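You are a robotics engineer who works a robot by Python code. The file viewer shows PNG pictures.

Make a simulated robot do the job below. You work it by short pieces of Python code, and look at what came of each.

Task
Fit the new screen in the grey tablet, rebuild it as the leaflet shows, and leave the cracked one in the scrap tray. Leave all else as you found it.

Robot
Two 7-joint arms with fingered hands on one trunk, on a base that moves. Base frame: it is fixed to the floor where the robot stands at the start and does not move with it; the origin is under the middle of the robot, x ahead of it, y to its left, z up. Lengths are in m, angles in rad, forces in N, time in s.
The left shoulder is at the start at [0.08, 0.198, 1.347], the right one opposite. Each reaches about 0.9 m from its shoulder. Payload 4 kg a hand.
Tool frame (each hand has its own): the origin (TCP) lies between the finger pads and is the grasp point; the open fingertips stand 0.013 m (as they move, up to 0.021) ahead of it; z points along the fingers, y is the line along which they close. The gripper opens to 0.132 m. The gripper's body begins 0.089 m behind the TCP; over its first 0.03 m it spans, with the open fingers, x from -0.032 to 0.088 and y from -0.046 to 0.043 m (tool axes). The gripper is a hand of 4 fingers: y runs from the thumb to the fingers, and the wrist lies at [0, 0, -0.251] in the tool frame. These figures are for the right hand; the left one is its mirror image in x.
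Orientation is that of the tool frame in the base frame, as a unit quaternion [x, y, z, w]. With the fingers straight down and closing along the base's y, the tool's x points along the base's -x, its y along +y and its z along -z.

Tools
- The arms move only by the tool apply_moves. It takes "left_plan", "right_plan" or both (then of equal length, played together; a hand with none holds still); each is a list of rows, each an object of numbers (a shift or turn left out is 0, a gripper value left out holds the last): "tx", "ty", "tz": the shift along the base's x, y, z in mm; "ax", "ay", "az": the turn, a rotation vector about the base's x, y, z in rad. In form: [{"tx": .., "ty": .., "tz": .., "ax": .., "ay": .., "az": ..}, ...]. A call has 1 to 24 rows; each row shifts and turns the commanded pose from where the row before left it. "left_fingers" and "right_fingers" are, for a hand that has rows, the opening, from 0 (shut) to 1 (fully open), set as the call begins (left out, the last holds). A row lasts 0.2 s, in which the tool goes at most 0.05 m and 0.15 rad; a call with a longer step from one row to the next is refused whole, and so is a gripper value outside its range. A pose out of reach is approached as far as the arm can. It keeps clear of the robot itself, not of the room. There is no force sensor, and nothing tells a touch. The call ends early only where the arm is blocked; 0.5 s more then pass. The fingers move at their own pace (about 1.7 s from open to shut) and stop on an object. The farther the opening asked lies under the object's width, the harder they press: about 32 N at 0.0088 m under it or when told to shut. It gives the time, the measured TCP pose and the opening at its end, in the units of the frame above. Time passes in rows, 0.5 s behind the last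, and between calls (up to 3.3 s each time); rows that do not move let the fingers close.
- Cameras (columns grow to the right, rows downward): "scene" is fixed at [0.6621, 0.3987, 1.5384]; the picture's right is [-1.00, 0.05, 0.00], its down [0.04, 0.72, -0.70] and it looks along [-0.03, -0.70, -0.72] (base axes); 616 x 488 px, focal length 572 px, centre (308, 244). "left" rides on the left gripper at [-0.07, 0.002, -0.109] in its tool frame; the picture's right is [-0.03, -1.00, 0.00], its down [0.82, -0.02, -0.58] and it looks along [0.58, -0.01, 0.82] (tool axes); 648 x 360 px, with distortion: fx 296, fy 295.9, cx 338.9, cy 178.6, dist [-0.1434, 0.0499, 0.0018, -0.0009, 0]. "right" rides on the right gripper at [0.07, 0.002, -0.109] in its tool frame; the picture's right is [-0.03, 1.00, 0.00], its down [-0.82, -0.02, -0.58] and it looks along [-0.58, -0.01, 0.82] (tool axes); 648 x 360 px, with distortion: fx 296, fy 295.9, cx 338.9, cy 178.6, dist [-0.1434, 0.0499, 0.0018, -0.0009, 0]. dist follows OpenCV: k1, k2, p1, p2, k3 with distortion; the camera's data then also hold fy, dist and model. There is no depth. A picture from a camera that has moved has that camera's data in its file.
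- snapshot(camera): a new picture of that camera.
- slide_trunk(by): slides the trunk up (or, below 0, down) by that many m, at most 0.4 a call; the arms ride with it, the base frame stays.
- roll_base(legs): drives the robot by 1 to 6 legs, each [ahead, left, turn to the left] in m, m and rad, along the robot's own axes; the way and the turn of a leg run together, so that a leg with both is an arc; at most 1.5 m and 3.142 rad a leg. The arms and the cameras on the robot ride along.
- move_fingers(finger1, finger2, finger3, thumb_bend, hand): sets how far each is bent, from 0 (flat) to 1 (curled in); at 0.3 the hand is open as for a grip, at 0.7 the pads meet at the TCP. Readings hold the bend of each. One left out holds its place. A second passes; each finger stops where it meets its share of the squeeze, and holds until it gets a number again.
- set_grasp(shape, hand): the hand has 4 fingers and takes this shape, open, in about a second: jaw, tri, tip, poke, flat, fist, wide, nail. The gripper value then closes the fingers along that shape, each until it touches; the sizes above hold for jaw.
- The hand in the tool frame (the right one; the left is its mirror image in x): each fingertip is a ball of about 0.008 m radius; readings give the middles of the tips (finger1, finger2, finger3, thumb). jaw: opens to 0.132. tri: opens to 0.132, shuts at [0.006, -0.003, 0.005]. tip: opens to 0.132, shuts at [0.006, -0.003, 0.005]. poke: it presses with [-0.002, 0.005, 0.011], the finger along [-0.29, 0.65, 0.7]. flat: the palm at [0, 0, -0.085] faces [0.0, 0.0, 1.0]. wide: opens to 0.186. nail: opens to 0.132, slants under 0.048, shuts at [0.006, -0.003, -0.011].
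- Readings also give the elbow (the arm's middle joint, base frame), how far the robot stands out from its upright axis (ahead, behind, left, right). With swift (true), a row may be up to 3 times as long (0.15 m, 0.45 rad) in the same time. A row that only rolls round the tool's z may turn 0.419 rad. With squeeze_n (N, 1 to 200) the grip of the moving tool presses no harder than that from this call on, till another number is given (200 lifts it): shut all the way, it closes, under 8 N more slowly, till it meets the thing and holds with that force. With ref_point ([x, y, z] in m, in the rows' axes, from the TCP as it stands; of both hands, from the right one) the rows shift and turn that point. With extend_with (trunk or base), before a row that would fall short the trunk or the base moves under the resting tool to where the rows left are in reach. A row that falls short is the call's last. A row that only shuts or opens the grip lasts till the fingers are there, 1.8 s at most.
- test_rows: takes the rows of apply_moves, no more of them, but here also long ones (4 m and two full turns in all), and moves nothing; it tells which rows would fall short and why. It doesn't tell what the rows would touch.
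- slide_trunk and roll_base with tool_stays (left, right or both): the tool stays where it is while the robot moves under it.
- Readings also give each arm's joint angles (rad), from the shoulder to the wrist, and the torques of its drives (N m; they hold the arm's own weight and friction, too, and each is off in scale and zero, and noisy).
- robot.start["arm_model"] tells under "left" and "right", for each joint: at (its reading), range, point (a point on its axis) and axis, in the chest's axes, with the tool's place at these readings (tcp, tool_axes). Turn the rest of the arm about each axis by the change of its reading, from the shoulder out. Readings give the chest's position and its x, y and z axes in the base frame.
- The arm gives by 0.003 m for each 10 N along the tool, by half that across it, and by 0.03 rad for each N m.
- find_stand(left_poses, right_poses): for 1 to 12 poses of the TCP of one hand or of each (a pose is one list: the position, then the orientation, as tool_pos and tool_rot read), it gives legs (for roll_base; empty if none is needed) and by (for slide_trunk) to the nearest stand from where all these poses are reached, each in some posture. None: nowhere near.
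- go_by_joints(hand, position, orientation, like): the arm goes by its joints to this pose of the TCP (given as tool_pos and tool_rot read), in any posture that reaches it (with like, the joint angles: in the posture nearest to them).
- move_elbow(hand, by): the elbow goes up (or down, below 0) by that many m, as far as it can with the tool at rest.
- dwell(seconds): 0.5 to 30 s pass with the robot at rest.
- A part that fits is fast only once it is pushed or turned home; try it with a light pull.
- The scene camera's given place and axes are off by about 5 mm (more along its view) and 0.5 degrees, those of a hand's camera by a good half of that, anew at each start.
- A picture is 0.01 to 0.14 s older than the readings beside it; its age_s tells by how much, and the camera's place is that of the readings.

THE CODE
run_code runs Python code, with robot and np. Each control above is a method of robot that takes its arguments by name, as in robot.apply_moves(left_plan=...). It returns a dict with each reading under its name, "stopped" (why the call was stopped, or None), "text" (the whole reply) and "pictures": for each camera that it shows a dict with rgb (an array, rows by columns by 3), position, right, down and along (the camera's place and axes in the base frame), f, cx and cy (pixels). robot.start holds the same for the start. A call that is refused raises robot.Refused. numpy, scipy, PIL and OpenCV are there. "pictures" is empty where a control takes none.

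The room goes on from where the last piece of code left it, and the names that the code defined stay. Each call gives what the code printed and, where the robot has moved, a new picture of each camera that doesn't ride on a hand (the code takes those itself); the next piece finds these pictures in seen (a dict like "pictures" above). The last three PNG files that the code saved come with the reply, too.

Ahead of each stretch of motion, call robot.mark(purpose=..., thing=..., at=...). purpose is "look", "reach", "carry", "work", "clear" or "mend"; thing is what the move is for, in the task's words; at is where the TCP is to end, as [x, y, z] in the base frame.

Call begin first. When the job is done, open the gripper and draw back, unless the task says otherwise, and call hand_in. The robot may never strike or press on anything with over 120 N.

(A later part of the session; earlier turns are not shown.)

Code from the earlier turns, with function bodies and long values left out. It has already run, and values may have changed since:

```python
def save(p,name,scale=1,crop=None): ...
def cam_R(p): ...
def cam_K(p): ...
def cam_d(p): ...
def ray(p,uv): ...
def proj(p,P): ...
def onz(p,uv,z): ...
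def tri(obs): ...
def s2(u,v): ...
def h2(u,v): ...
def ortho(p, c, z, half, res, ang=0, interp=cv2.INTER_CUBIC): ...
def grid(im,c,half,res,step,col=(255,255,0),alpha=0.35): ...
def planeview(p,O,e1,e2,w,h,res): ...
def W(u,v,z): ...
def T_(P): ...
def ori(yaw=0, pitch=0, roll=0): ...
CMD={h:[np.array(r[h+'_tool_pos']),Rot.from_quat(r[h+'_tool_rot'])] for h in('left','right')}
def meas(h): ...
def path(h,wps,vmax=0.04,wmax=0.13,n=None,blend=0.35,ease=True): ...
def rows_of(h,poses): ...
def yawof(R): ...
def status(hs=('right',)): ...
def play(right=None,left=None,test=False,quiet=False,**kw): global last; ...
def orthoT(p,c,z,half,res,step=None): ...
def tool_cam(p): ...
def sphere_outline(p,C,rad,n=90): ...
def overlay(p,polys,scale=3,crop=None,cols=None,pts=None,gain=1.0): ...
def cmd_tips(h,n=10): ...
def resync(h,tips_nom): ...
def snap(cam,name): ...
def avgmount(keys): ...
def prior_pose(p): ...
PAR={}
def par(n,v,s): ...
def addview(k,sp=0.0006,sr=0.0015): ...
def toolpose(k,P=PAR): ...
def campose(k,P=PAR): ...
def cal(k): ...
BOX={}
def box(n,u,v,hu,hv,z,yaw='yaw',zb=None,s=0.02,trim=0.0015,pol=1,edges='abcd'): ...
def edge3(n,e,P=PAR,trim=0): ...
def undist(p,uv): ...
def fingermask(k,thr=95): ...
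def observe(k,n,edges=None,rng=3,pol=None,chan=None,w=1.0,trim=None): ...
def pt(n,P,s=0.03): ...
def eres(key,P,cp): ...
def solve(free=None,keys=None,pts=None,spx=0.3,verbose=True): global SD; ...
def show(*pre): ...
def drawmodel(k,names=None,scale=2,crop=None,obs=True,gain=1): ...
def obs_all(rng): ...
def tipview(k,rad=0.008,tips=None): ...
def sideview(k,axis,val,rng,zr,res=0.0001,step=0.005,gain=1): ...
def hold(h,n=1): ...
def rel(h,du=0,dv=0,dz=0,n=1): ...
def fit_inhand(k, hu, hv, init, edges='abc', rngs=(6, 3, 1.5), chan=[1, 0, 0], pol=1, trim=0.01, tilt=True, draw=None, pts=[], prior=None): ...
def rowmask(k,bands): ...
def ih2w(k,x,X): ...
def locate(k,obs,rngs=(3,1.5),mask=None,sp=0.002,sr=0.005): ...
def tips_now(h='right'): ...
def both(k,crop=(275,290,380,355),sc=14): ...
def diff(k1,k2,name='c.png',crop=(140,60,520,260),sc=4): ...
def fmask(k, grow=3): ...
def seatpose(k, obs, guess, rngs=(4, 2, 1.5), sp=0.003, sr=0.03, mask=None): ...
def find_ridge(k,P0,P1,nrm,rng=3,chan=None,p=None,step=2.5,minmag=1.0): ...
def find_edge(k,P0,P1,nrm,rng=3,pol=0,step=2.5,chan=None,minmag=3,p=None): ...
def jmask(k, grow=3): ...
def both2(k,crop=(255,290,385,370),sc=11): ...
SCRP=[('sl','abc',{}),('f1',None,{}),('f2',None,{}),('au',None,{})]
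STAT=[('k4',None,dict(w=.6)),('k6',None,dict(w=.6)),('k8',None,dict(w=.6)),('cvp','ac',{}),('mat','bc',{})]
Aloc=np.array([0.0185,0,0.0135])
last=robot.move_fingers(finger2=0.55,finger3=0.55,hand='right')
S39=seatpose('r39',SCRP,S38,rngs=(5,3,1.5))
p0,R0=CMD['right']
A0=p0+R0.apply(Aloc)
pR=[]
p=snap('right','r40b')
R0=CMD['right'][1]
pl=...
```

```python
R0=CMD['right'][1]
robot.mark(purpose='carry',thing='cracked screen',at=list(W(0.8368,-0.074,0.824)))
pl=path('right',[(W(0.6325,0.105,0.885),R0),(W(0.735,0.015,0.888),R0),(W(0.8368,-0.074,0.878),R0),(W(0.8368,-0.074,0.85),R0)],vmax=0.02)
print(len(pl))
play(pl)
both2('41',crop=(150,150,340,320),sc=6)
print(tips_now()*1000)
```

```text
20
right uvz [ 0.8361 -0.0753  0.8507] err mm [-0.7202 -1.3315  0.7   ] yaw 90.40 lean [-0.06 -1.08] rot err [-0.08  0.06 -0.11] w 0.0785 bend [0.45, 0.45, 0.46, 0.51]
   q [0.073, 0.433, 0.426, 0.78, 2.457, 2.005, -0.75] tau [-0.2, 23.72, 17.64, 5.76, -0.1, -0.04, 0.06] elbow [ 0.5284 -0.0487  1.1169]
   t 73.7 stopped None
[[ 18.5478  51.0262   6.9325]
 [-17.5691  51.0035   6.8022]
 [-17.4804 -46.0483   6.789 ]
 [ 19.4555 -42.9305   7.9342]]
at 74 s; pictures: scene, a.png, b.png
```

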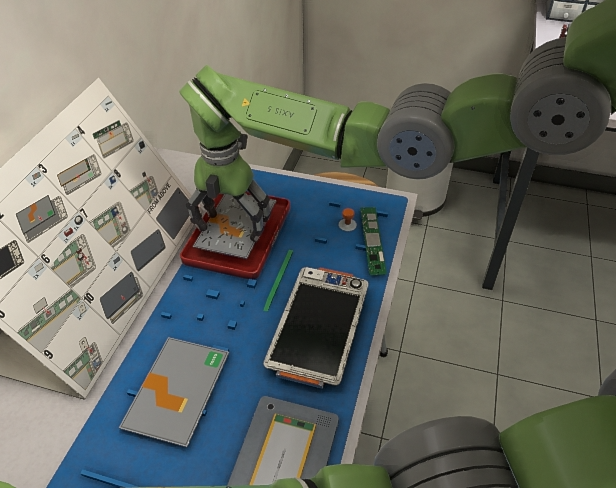

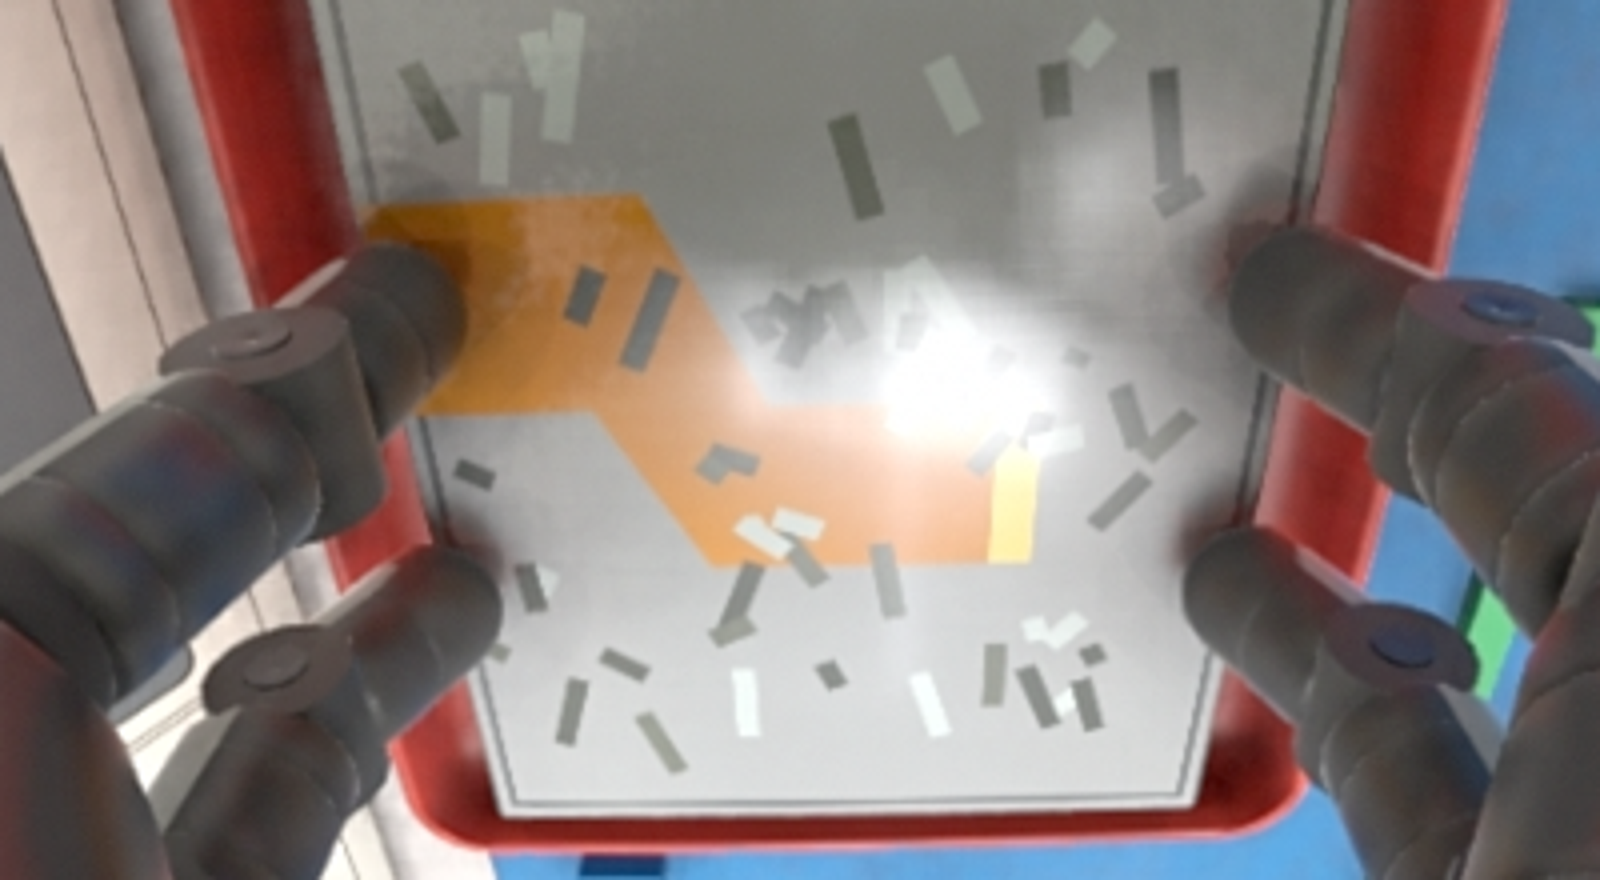

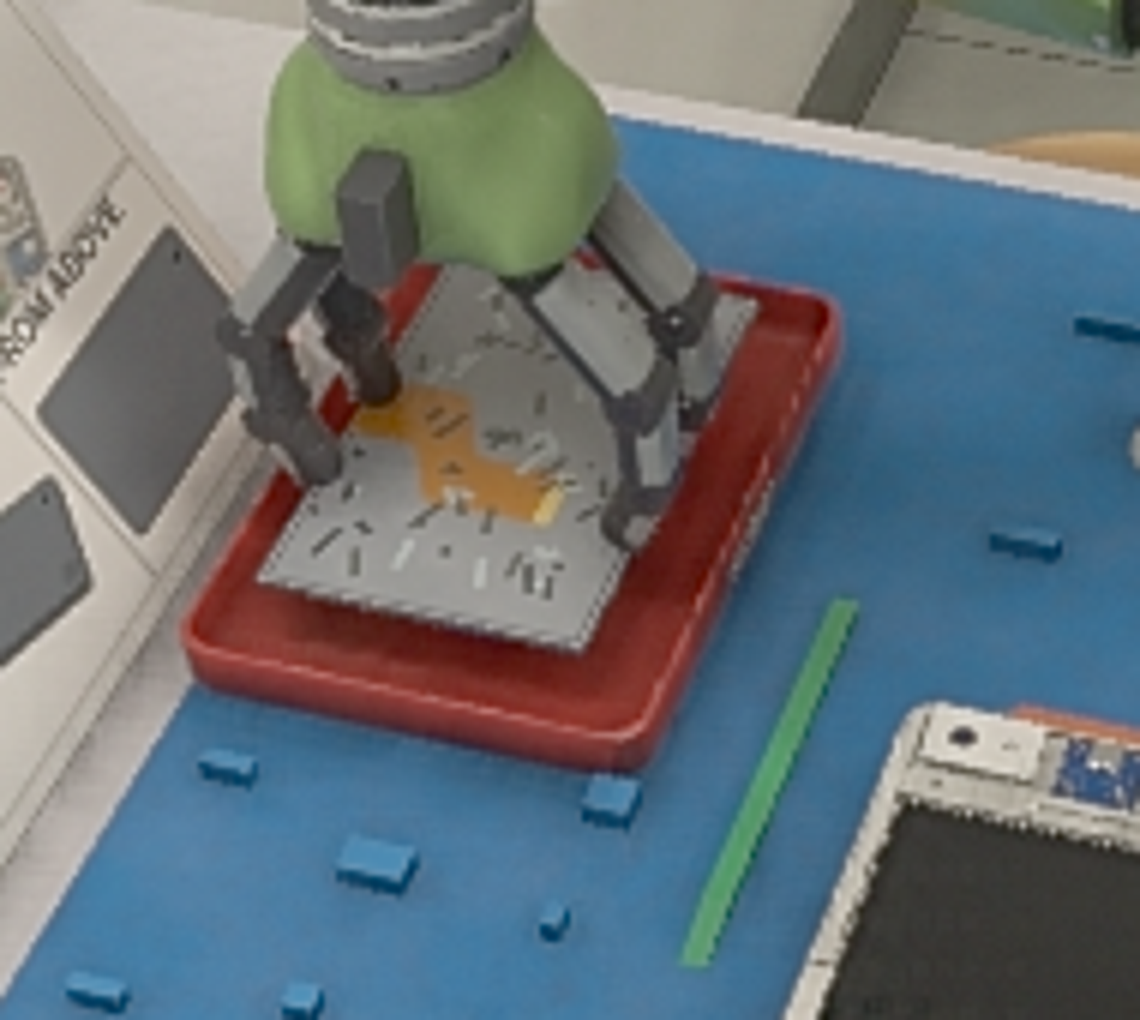

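```python
p=cal('s41');save(overlay(p,[],9,(250,255,385,395),gain=1.3),'c.png')
pl=path('right',[(W(0.8368,-0.074,0.8215),R0)],vmax=0.008)
play(pl)
both2('42',crop=(150,150,340,320),sc=6)
print(tips_now()*1000)
```

```text
right uvz [ 0.8366 -0.0746  0.8236] err mm [-0.2236 -0.6291  2.1   ] yaw 90.40 lean [ 0.03 -1.15] rot err [-0.15 -0.04 -0.1 ] w 0.0785 bend [0.44, 0.44, 0.47, 0.51]
   q [0.075, 0.473, 0.344, 0.745, 2.519, 1.89, -0.689] tau [0.07, 22.52, 14.91, 4.24, 0.09, -0.06, 0.12] elbow [ 0.5322 -0.0488  1.1147]
   t 75.1 stopped None
[[ 18.5478  51.0262   6.9325]
 [-17.5709  51.0035   6.9022]
 [-17.4647 -46.0481   5.8891]
 [ 19.4555 -42.9305   7.9342]]
at 75 s; pictures: scene, c.png, a.png, b.png
```

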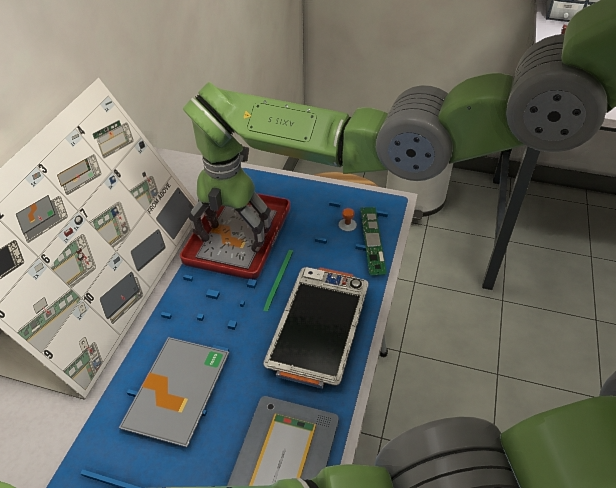

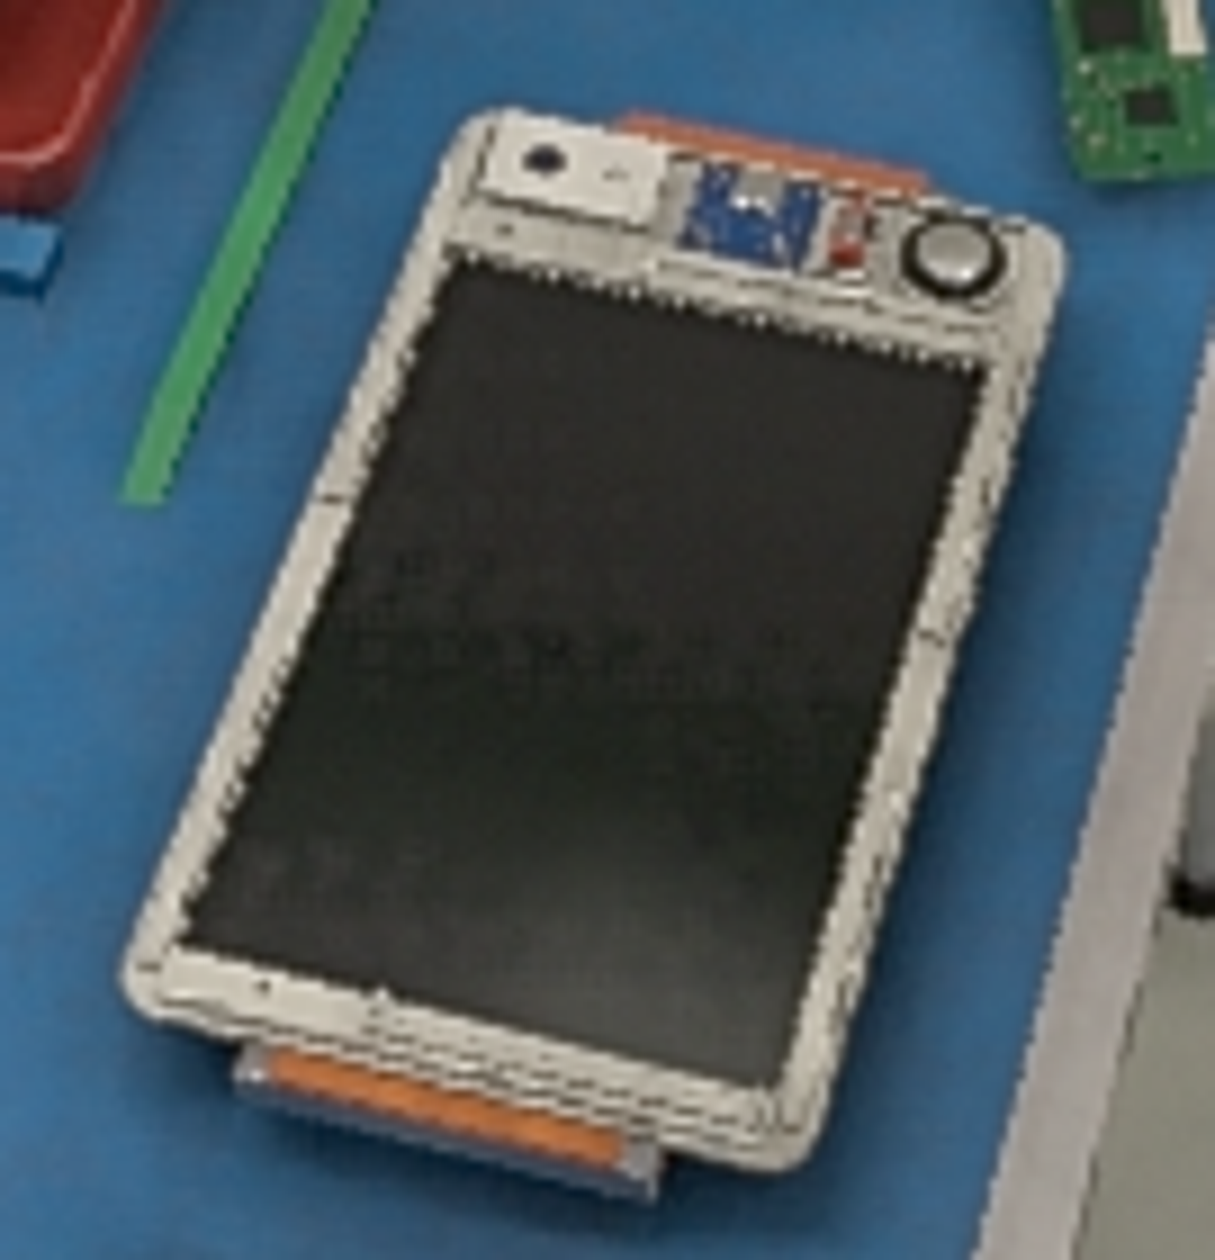

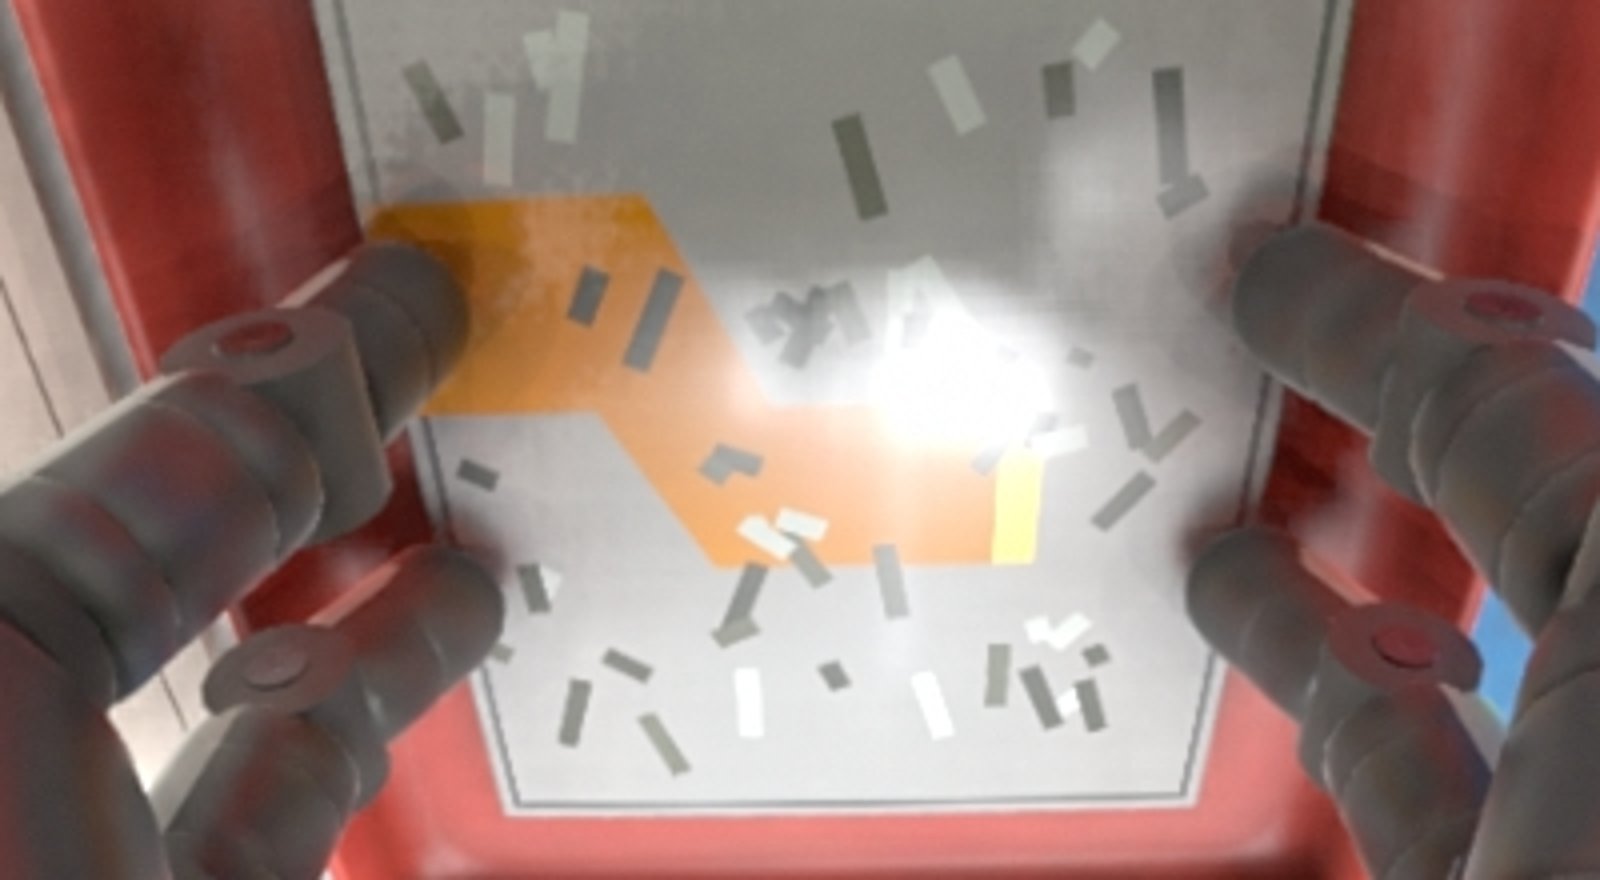

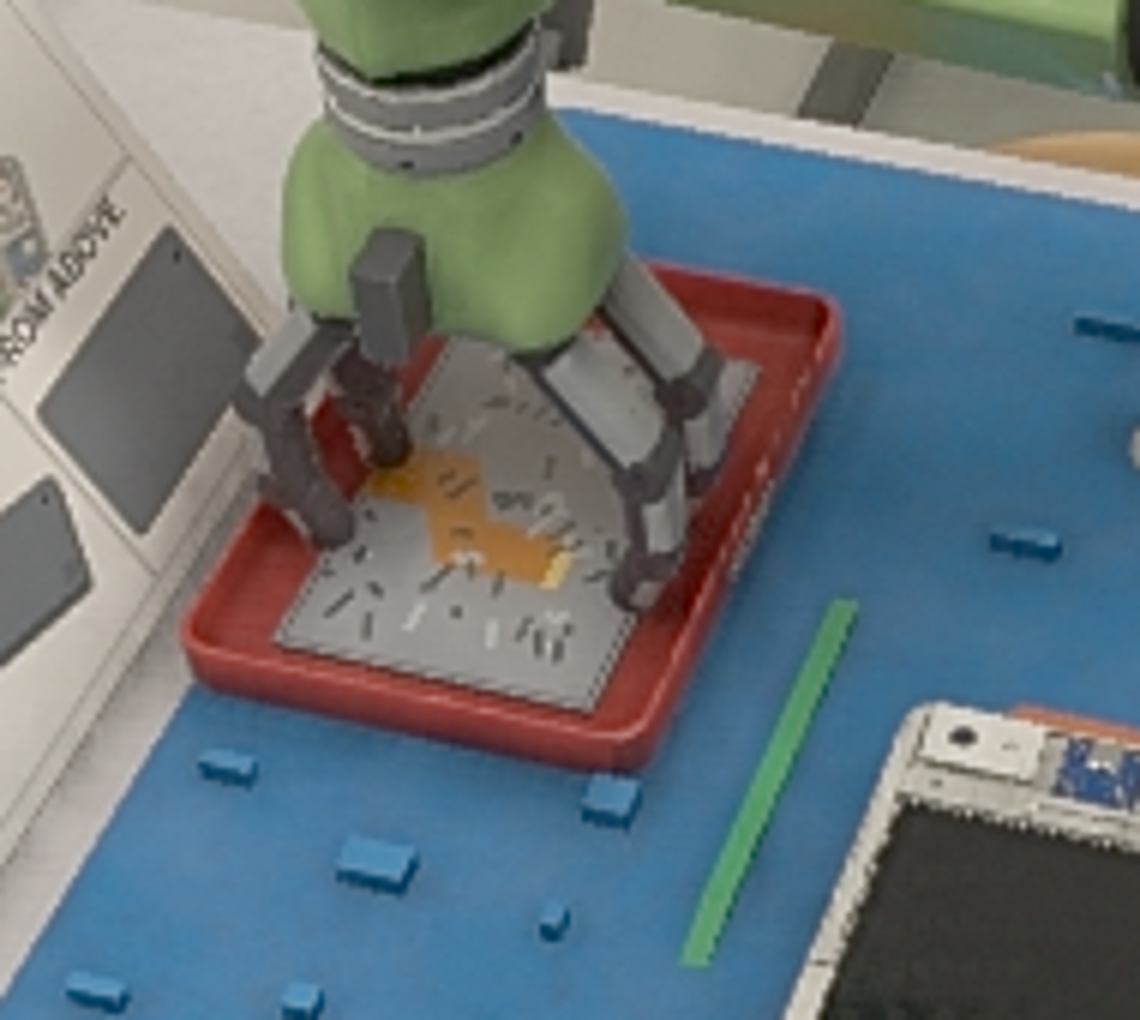

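```python
robot.mark(purpose='clear',thing='cracked screen',at=list(W(0.8368,-0.074,0.86)))
p0,R0=CMD['right']
pl=hold('right',3)+[(W(0.8368,-0.074,z),R0) for z in (0.826,0.836,0.85)]
play(pl,right_fingers=0.66)
both2('43',crop=(150,150,340,320),sc=6)
print(tips_now()*1000)
```

```text
right uvz [ 0.835  -0.0743  0.8502] err mm [-1.8088 -0.334   0.2   ] yaw 90.40 lean [-0.03 -1.24] rot err [-0.24  0.03 -0.11] w 0.0841 bend [0.44, 0.44, 0.44, 0.45]
   q [0.075, 0.428, 0.428, 0.785, 2.457, 2.007, -0.75] tau [0.14, 23.87, 16.88, 5.38, -0.03, 0.0, -0.01] elbow [ 0.5285 -0.0474  1.1155]
   t 77.3 stopped None
[[ 18.5652  51.0263   5.9327]
 [-17.5327  52.0469   6.803 ]
 [-17.5446 -50.0323   5.7871]
 [ 19.5355 -49.9194   6.9344]]
at 77 s; pictures: scene, a.png, b.png
```

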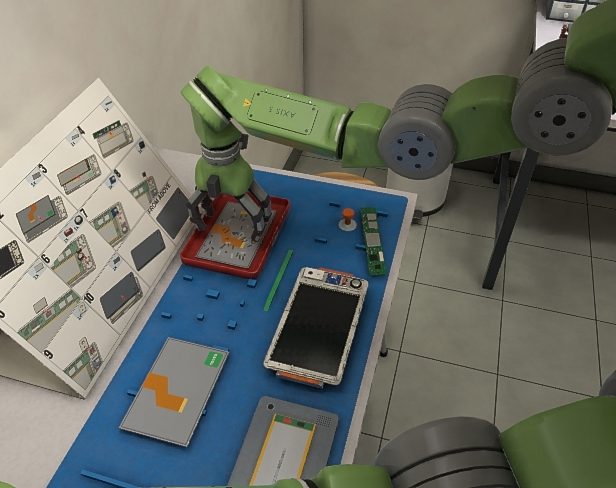

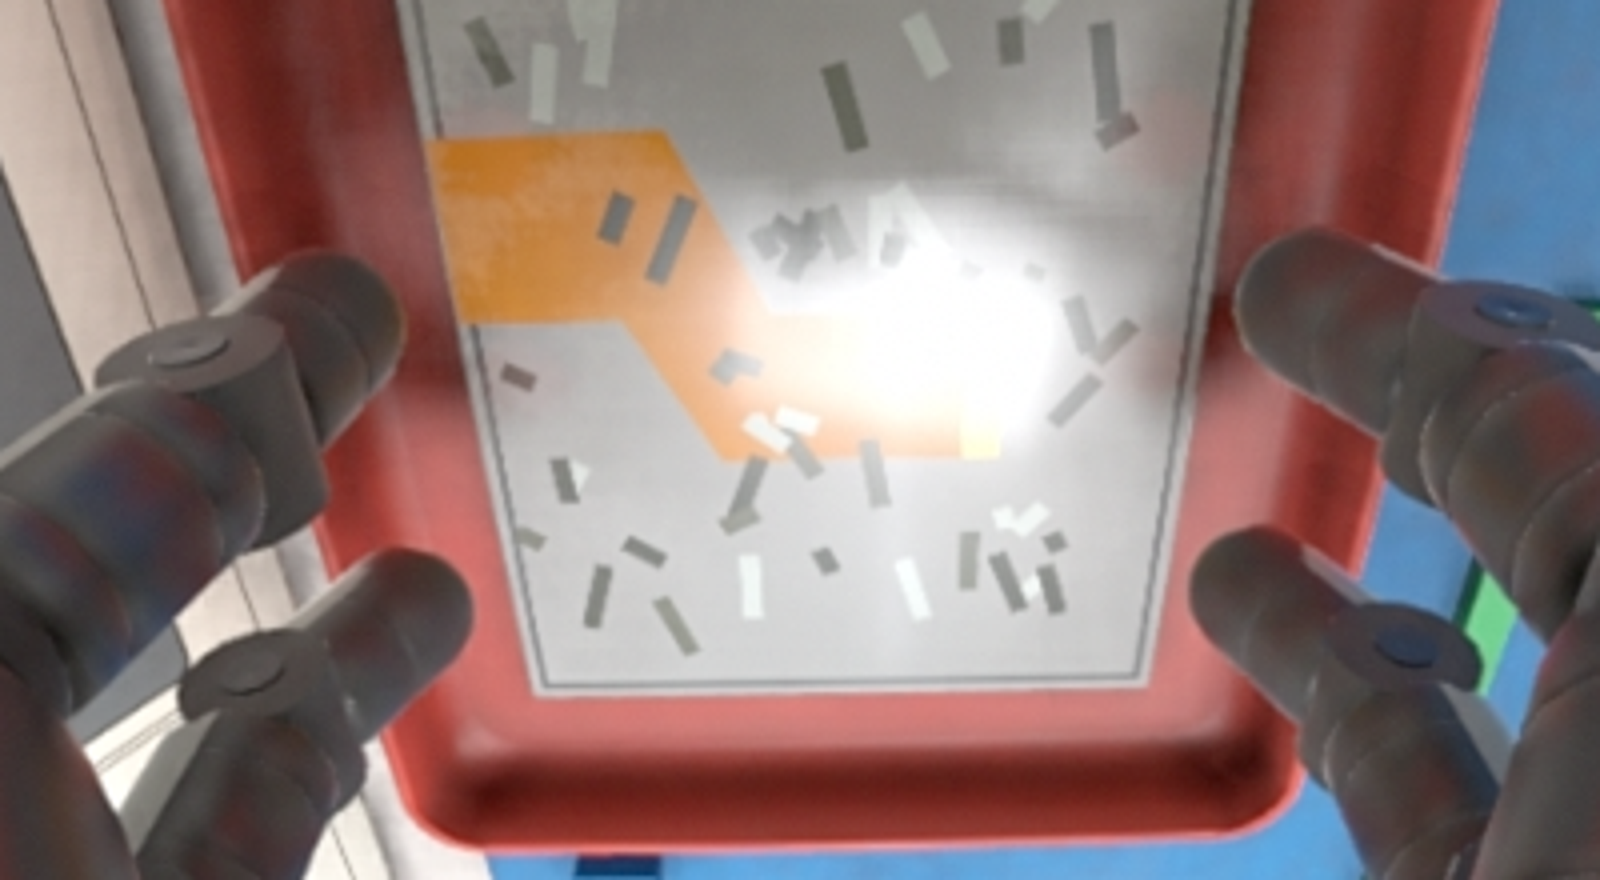

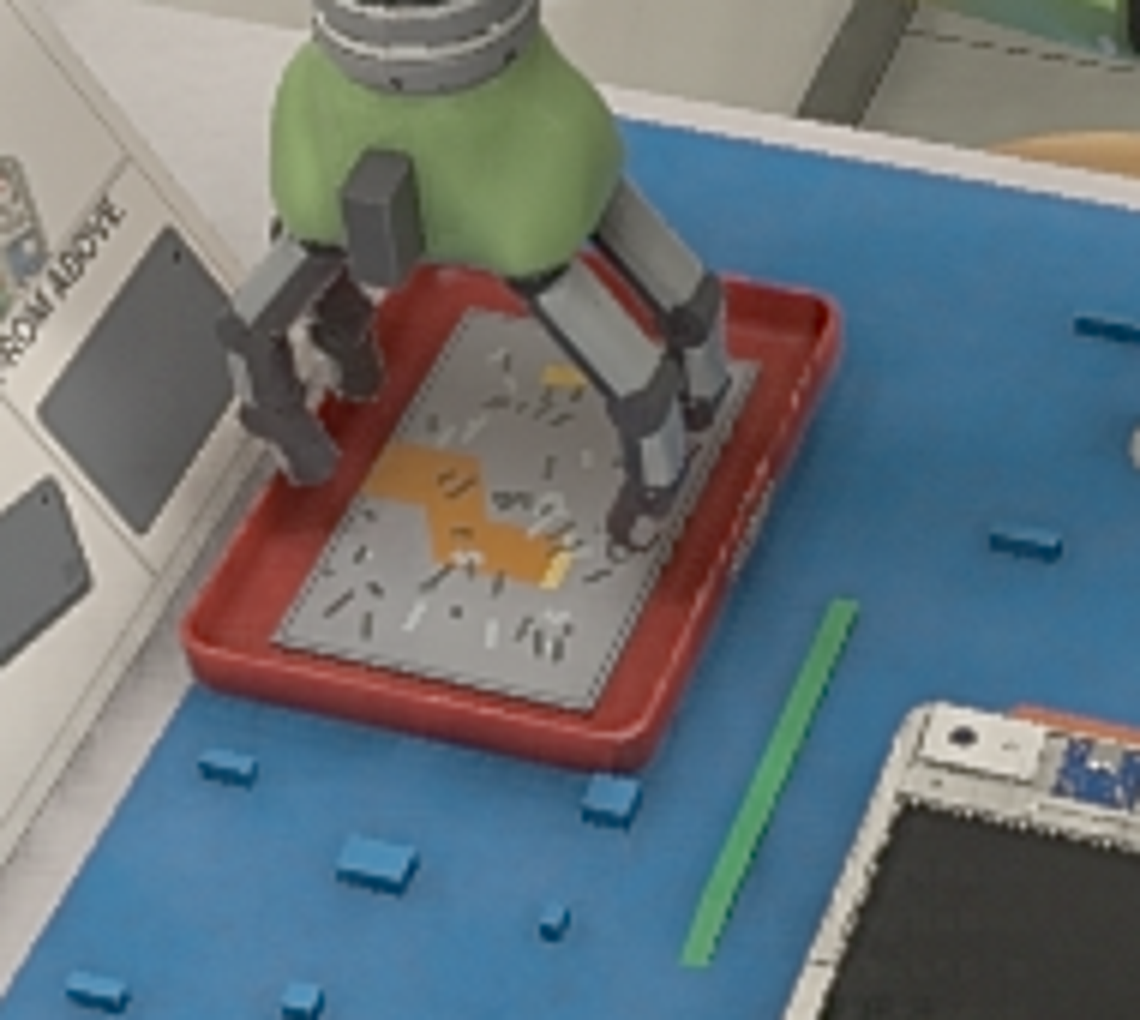

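```python
R1=ori(90.7,0,0)
pl=path('right',[(W(0.825,-0.02,0.875),None),(W(0.801,0.19,0.875),R1),(W(0.801,0.2374,0.845),R1)],vmax=0.04)
print(len(pl))
t=play(pl,test=True)
if 'every row is in reach' in t['text']:
    robot.mark(purpose='reach',thing='new screen',at=list(W(0.801,0.2374,0.827)))
    play(pl)
    both2('44',crop=(100,310,260,470),sc=7)
    print(tips_now()*1000)
```

```text
10
every row is in reach
right fingertips at the last pose, as now bent (base frame): [[0.78, -0.041, 0.839], [0.791, -0.006, 0.838], [0.888, -0.038, 0.839], [0.876, -0.074, 0.838]]
right uvz [0.801  0.2382 0.8448] err mm [ 0.0268  0.7794 -0.2   ] yaw 90.81 lean [-0.07 -0.09] rot err [-0.09  0.07  0.11] w 0.0853 bend [0.44, 0.44, 0.44, 0.45]
   q [-0.499, 0.654, 0.218, 0.679, 2.539, 1.883, -0.119] tau [0.51, 26.53, 17.0, 4.57, 0.11, -0.08, 0.02] elbow [0.5343 0.0924 1.1376]
   t 80.3 stopped None
[[ 18.6015  51.898    5.8   ]
 [-17.575   51.8758   5.8   ]
 [-17.6275 -50.076    5.8   ]
 [ 19.4659 -50.1498   6.8   ]]
at 80 s; pictures: scene, a.png, b.png
```

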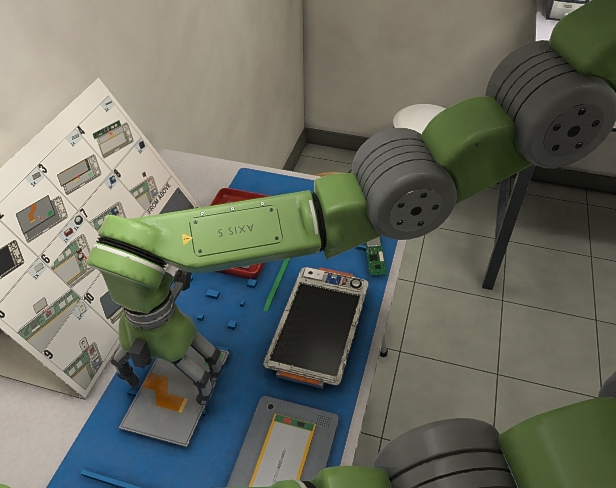

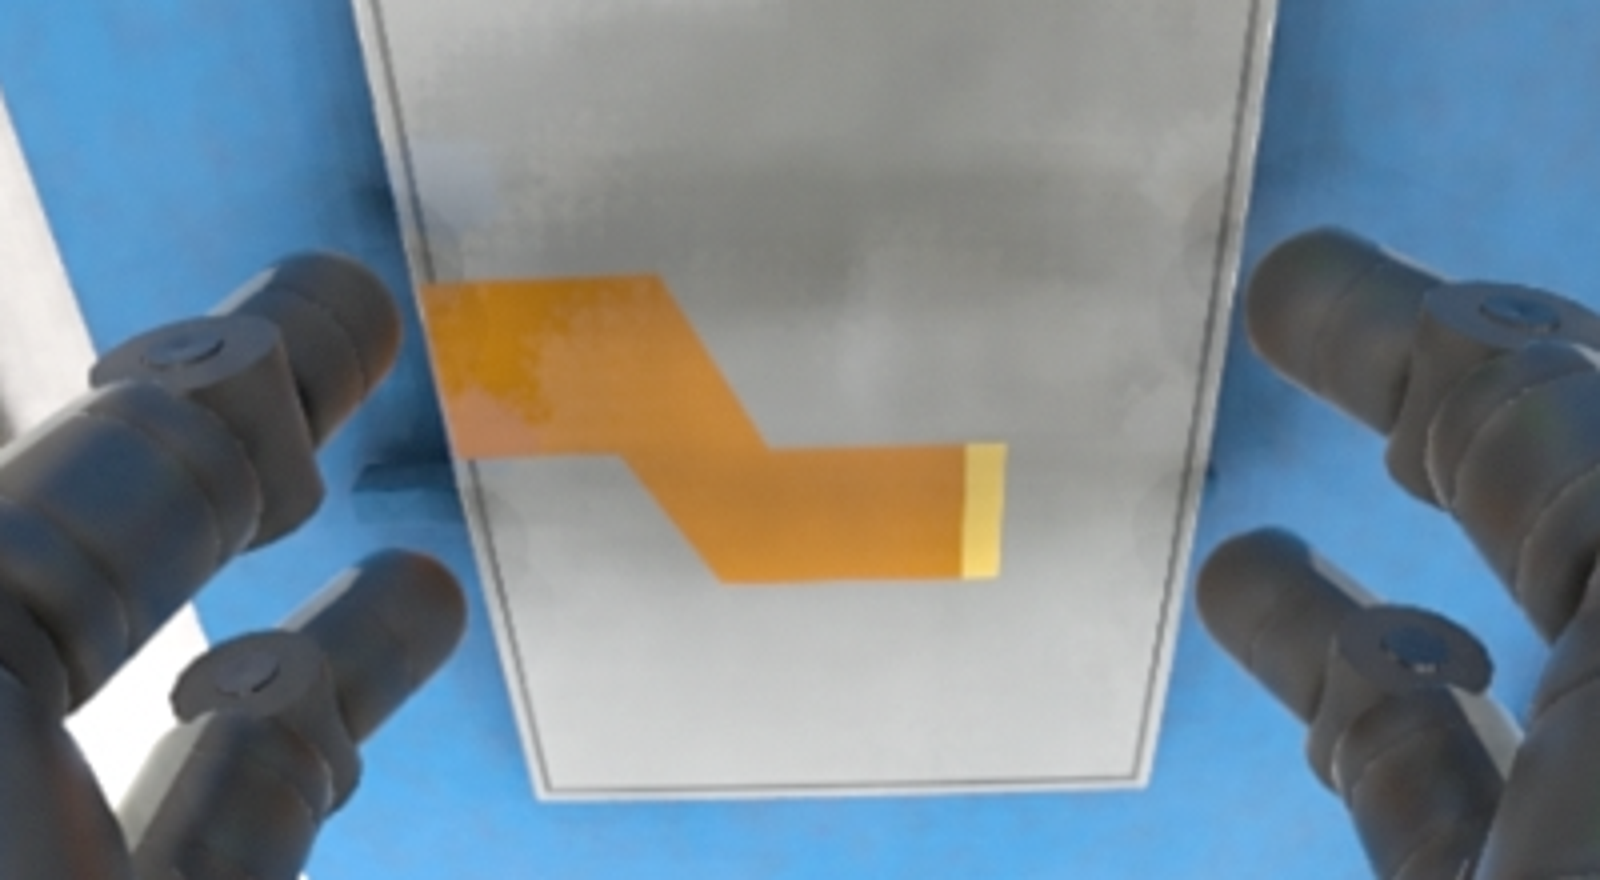

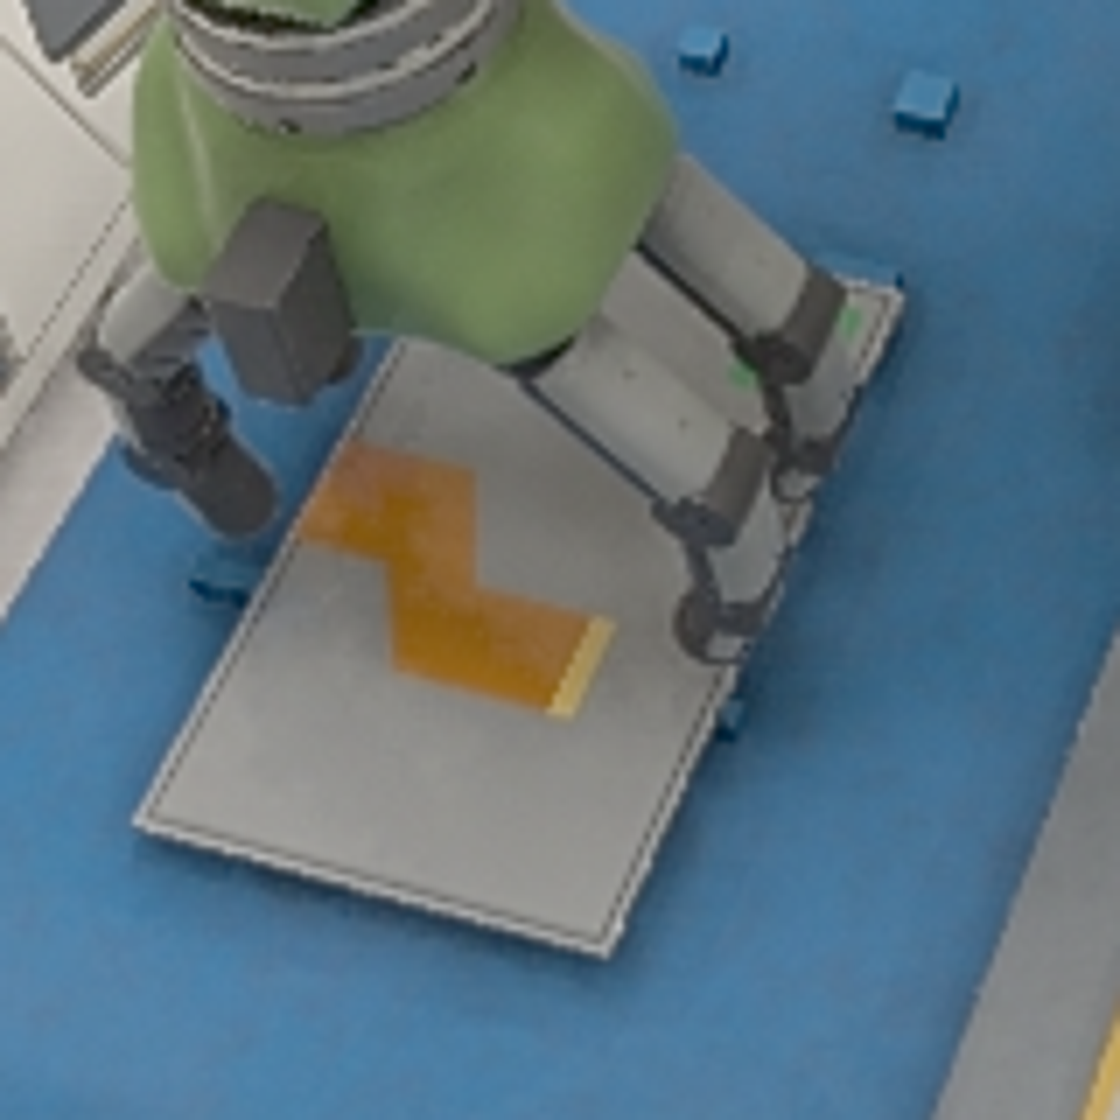

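```python
print({k:round(v,5) for k,v in PAR.items() if k.split('_')[0] in('sl','f1','f2','au','new','frm','zs','yaw')})
print({k:BOX[k] for k in ('sl','f1','f2','au','new','frm')})
# pose at which the new screen, as seen now, would lie in the seat
g=(W(0.6325,0.0883,0.8319+0.0315),ori(90,0,0))
S44=seatpose('r44',SCRP,g,rngs=(6,3,1.5))
save(drawmodel('r44p',['sl','f1','f2','au'],scale=3,crop=(130,0,530,300)),'a.png')
x=fit_inhand('r44',0.0505,0.078,[0,0,-0.0315,0,0,0],edges='abc',draw='b.png')
```

```text
{'yaw': np.float64(0.00081), 'new_u': np.float64(0.80055), 'new_v': np.float64(0.23745), 'new_hu': np.float64(0.05095), 'new_hv': np.float64(0.07814), 'new_z': np.float64(0.81365), 'new_yaw': np.float64(0.01201), 'frm_u': np.float64(0.6324), 'frm_v': np.float64(0.076), 'frm_hu': np.float64(0.0575), 'frm_hv': np.float64(0.1014), 'frm_z': np.float64(0.8288), 'zs': np.float64(0.83187), 'sl_u': np.float64(0.63246), 'sl_v': np.float64(0.08828), 'sl_hu': np.float64(0.0481), 'sl_hv': np.float64(0.07578), 'f1_u': np.float64(0.671), 'f1_v': np.float64(0.08849), 'f1_hu': np.float64(0.009), 'f1_hv': np.float64(0.01245), 'f2_u': np.float64(0.63), 'f2_v': np.float64(0.11174), 'f2_hu': np.float64(0.009), 'f2_hv': np.float64(0.01094), 'au_u': np.float64(0.61178), 'au_v': np.float64(0.1155), 'au_hu': np.float64(0.00259), 'au_hv': np.float64(0.006)}
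{'sl': {'z': 'zs', 'yaw': 'yaw', 'zb': None, 'trim': 0.004, 'pol': 2, 'edges': 'abcd'}, 'f1': {'z': 'zs', 'yaw': 'yaw', 'zb': None, 'trim': 0.001, 'pol': 1, 'edges': 'bd', 'chan': [1, 0, -1]}, 'f2': {'z': 'zs', 'yaw': 'yaw', 'zb': None, 'trim': 0.001, 'pol': 1, 'edges': 'bd', 'chan': [1, 0, -1]}, 'au': {'z': 'zs', 'yaw': 'yaw', 'zb': None, 'trim': 0.0005, 'pol': 1, 'edges': 'ac', 'chan': [0, 1, 0]}, 'new': {'z': 'new_z', 'yaw': 'new_yaw', 'zb': None, 'trim': 0.003, 'pol': 1, 'edges': 'abcd', 'chan': [1, 0, 0]}, 'frm': {'z': 'frm_z', 'yaw': 'yaw', 'zb': None, 'trim': 0.012, 'pol': 1, 'edges': 'abcd', 'chan': [1, 0, 0]}}
r44p located uvz [0.6331 0.0897 0.8614] vs cmd mm [ 0.61  1.41 -2.  ] yaw 90.07 lean [-0.14 -0.03] sd [np.float64(0.18), np.float64(0.11), np.float64(0.14), np.float64(2.07), np.float64(4.07), np.float64(1.4)]
r44 in hand: uvz mm [ -0.61  -1.56 -29.14] rot deg [ 0.14 -0.07  0.05] n {'a': 36, 'b': 40, 'c': 27} med res px 0.07
at 80 s; pictures: a.png, b.png
```

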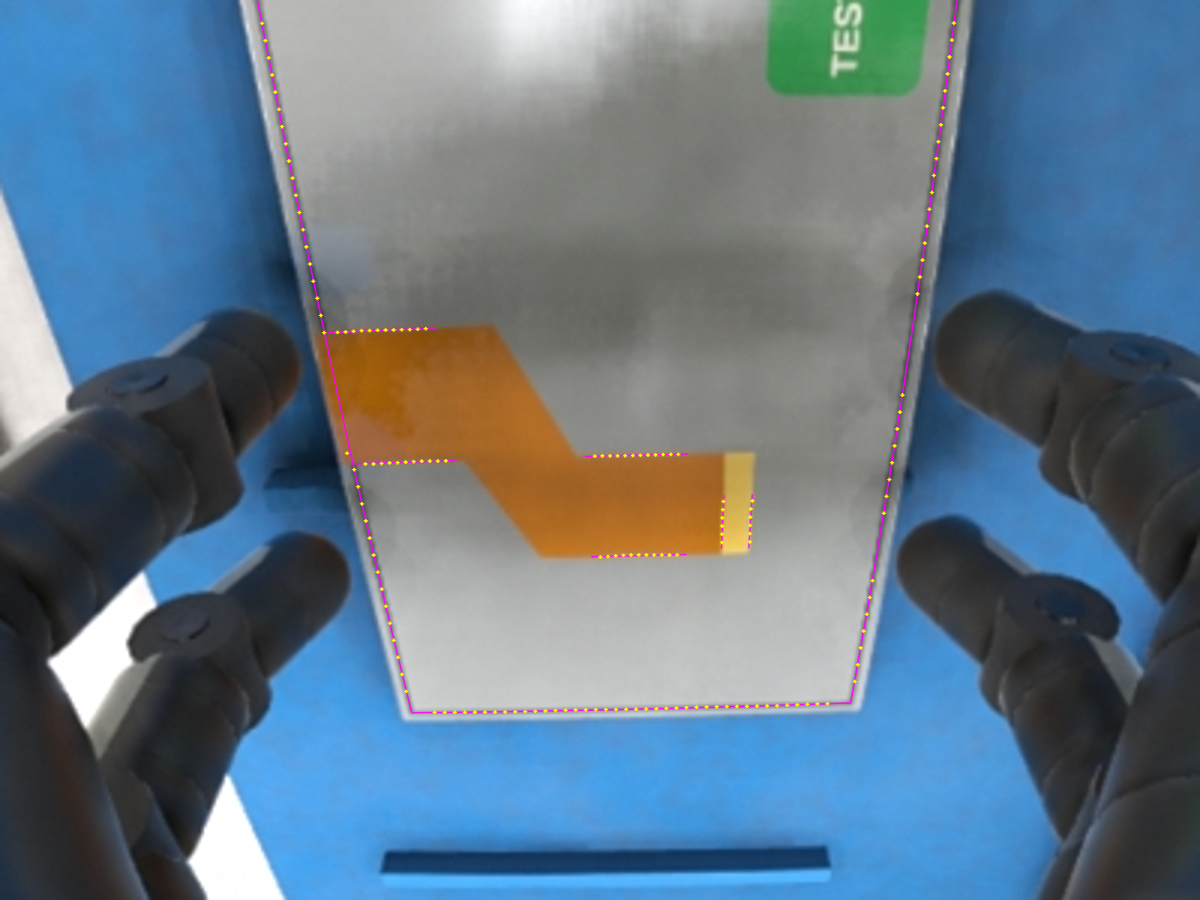

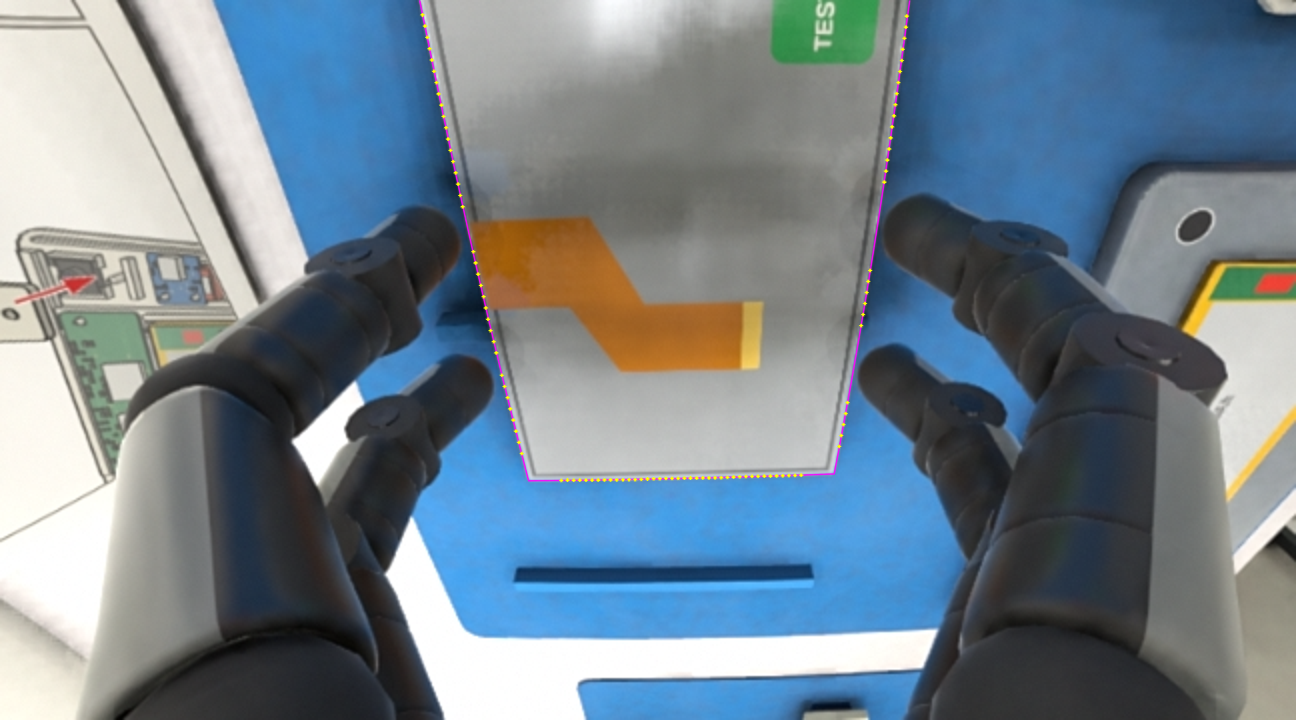

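```python
p0,R1=CMD['right']
pl=path('right',[(p0+W(0,-0.0005,-0.0162),R1)],vmax=0.006)
play(pl)
both2('45',crop=(100,310,260,470),sc=7)
g=(W(0.6331,0.0892,0.8452),ori(90,0,0))
S45=seatpose('r45',SCRP,g,rngs=(5,2.5,1.5))
print('top below TCP',(S45[0][2]-0.8319)*1e3)
print(tips_now()*1000)
```

```text
right uvz [0.8013 0.2371 0.828 ] err mm [ 0.2941  0.2077 -0.8   ] yaw 90.72 lean [-0.13 -0.19] rot err [-0.19  0.13  0.02] w 0.0853 bend [0.44, 0.44, 0.44, 0.45]
   q [-0.497, 0.686, 0.166, 0.646, 2.574, 1.808, -0.086] tau [0.13, 26.24, 17.61, 5.16, -0.1, 0.06, -0.01] elbow [0.5311 0.092  1.1417]
   t 81.4 stopped None
r45p located uvz [0.6331 0.0882 0.845 ] vs cmd mm [ 0.05 -1.01 -0.25] yaw 90.05 lean [-0.09 -0.08] sd [np.float64(0.11), np.float64(0.09), np.float64(0.11), np.float64(1.67), np.float64(3.4), np.float64(1.19)]
top below TCP 13.05396000756065
[[ 18.6392  51.9229   5.9   ]
 [-17.316   51.9321   5.9   ]
 [-17.3685 -50.0198   5.9   ]
 [ 19.5353 -50.03     6.9   ]]
at 81 s; pictures: scene, a.png, b.png
```

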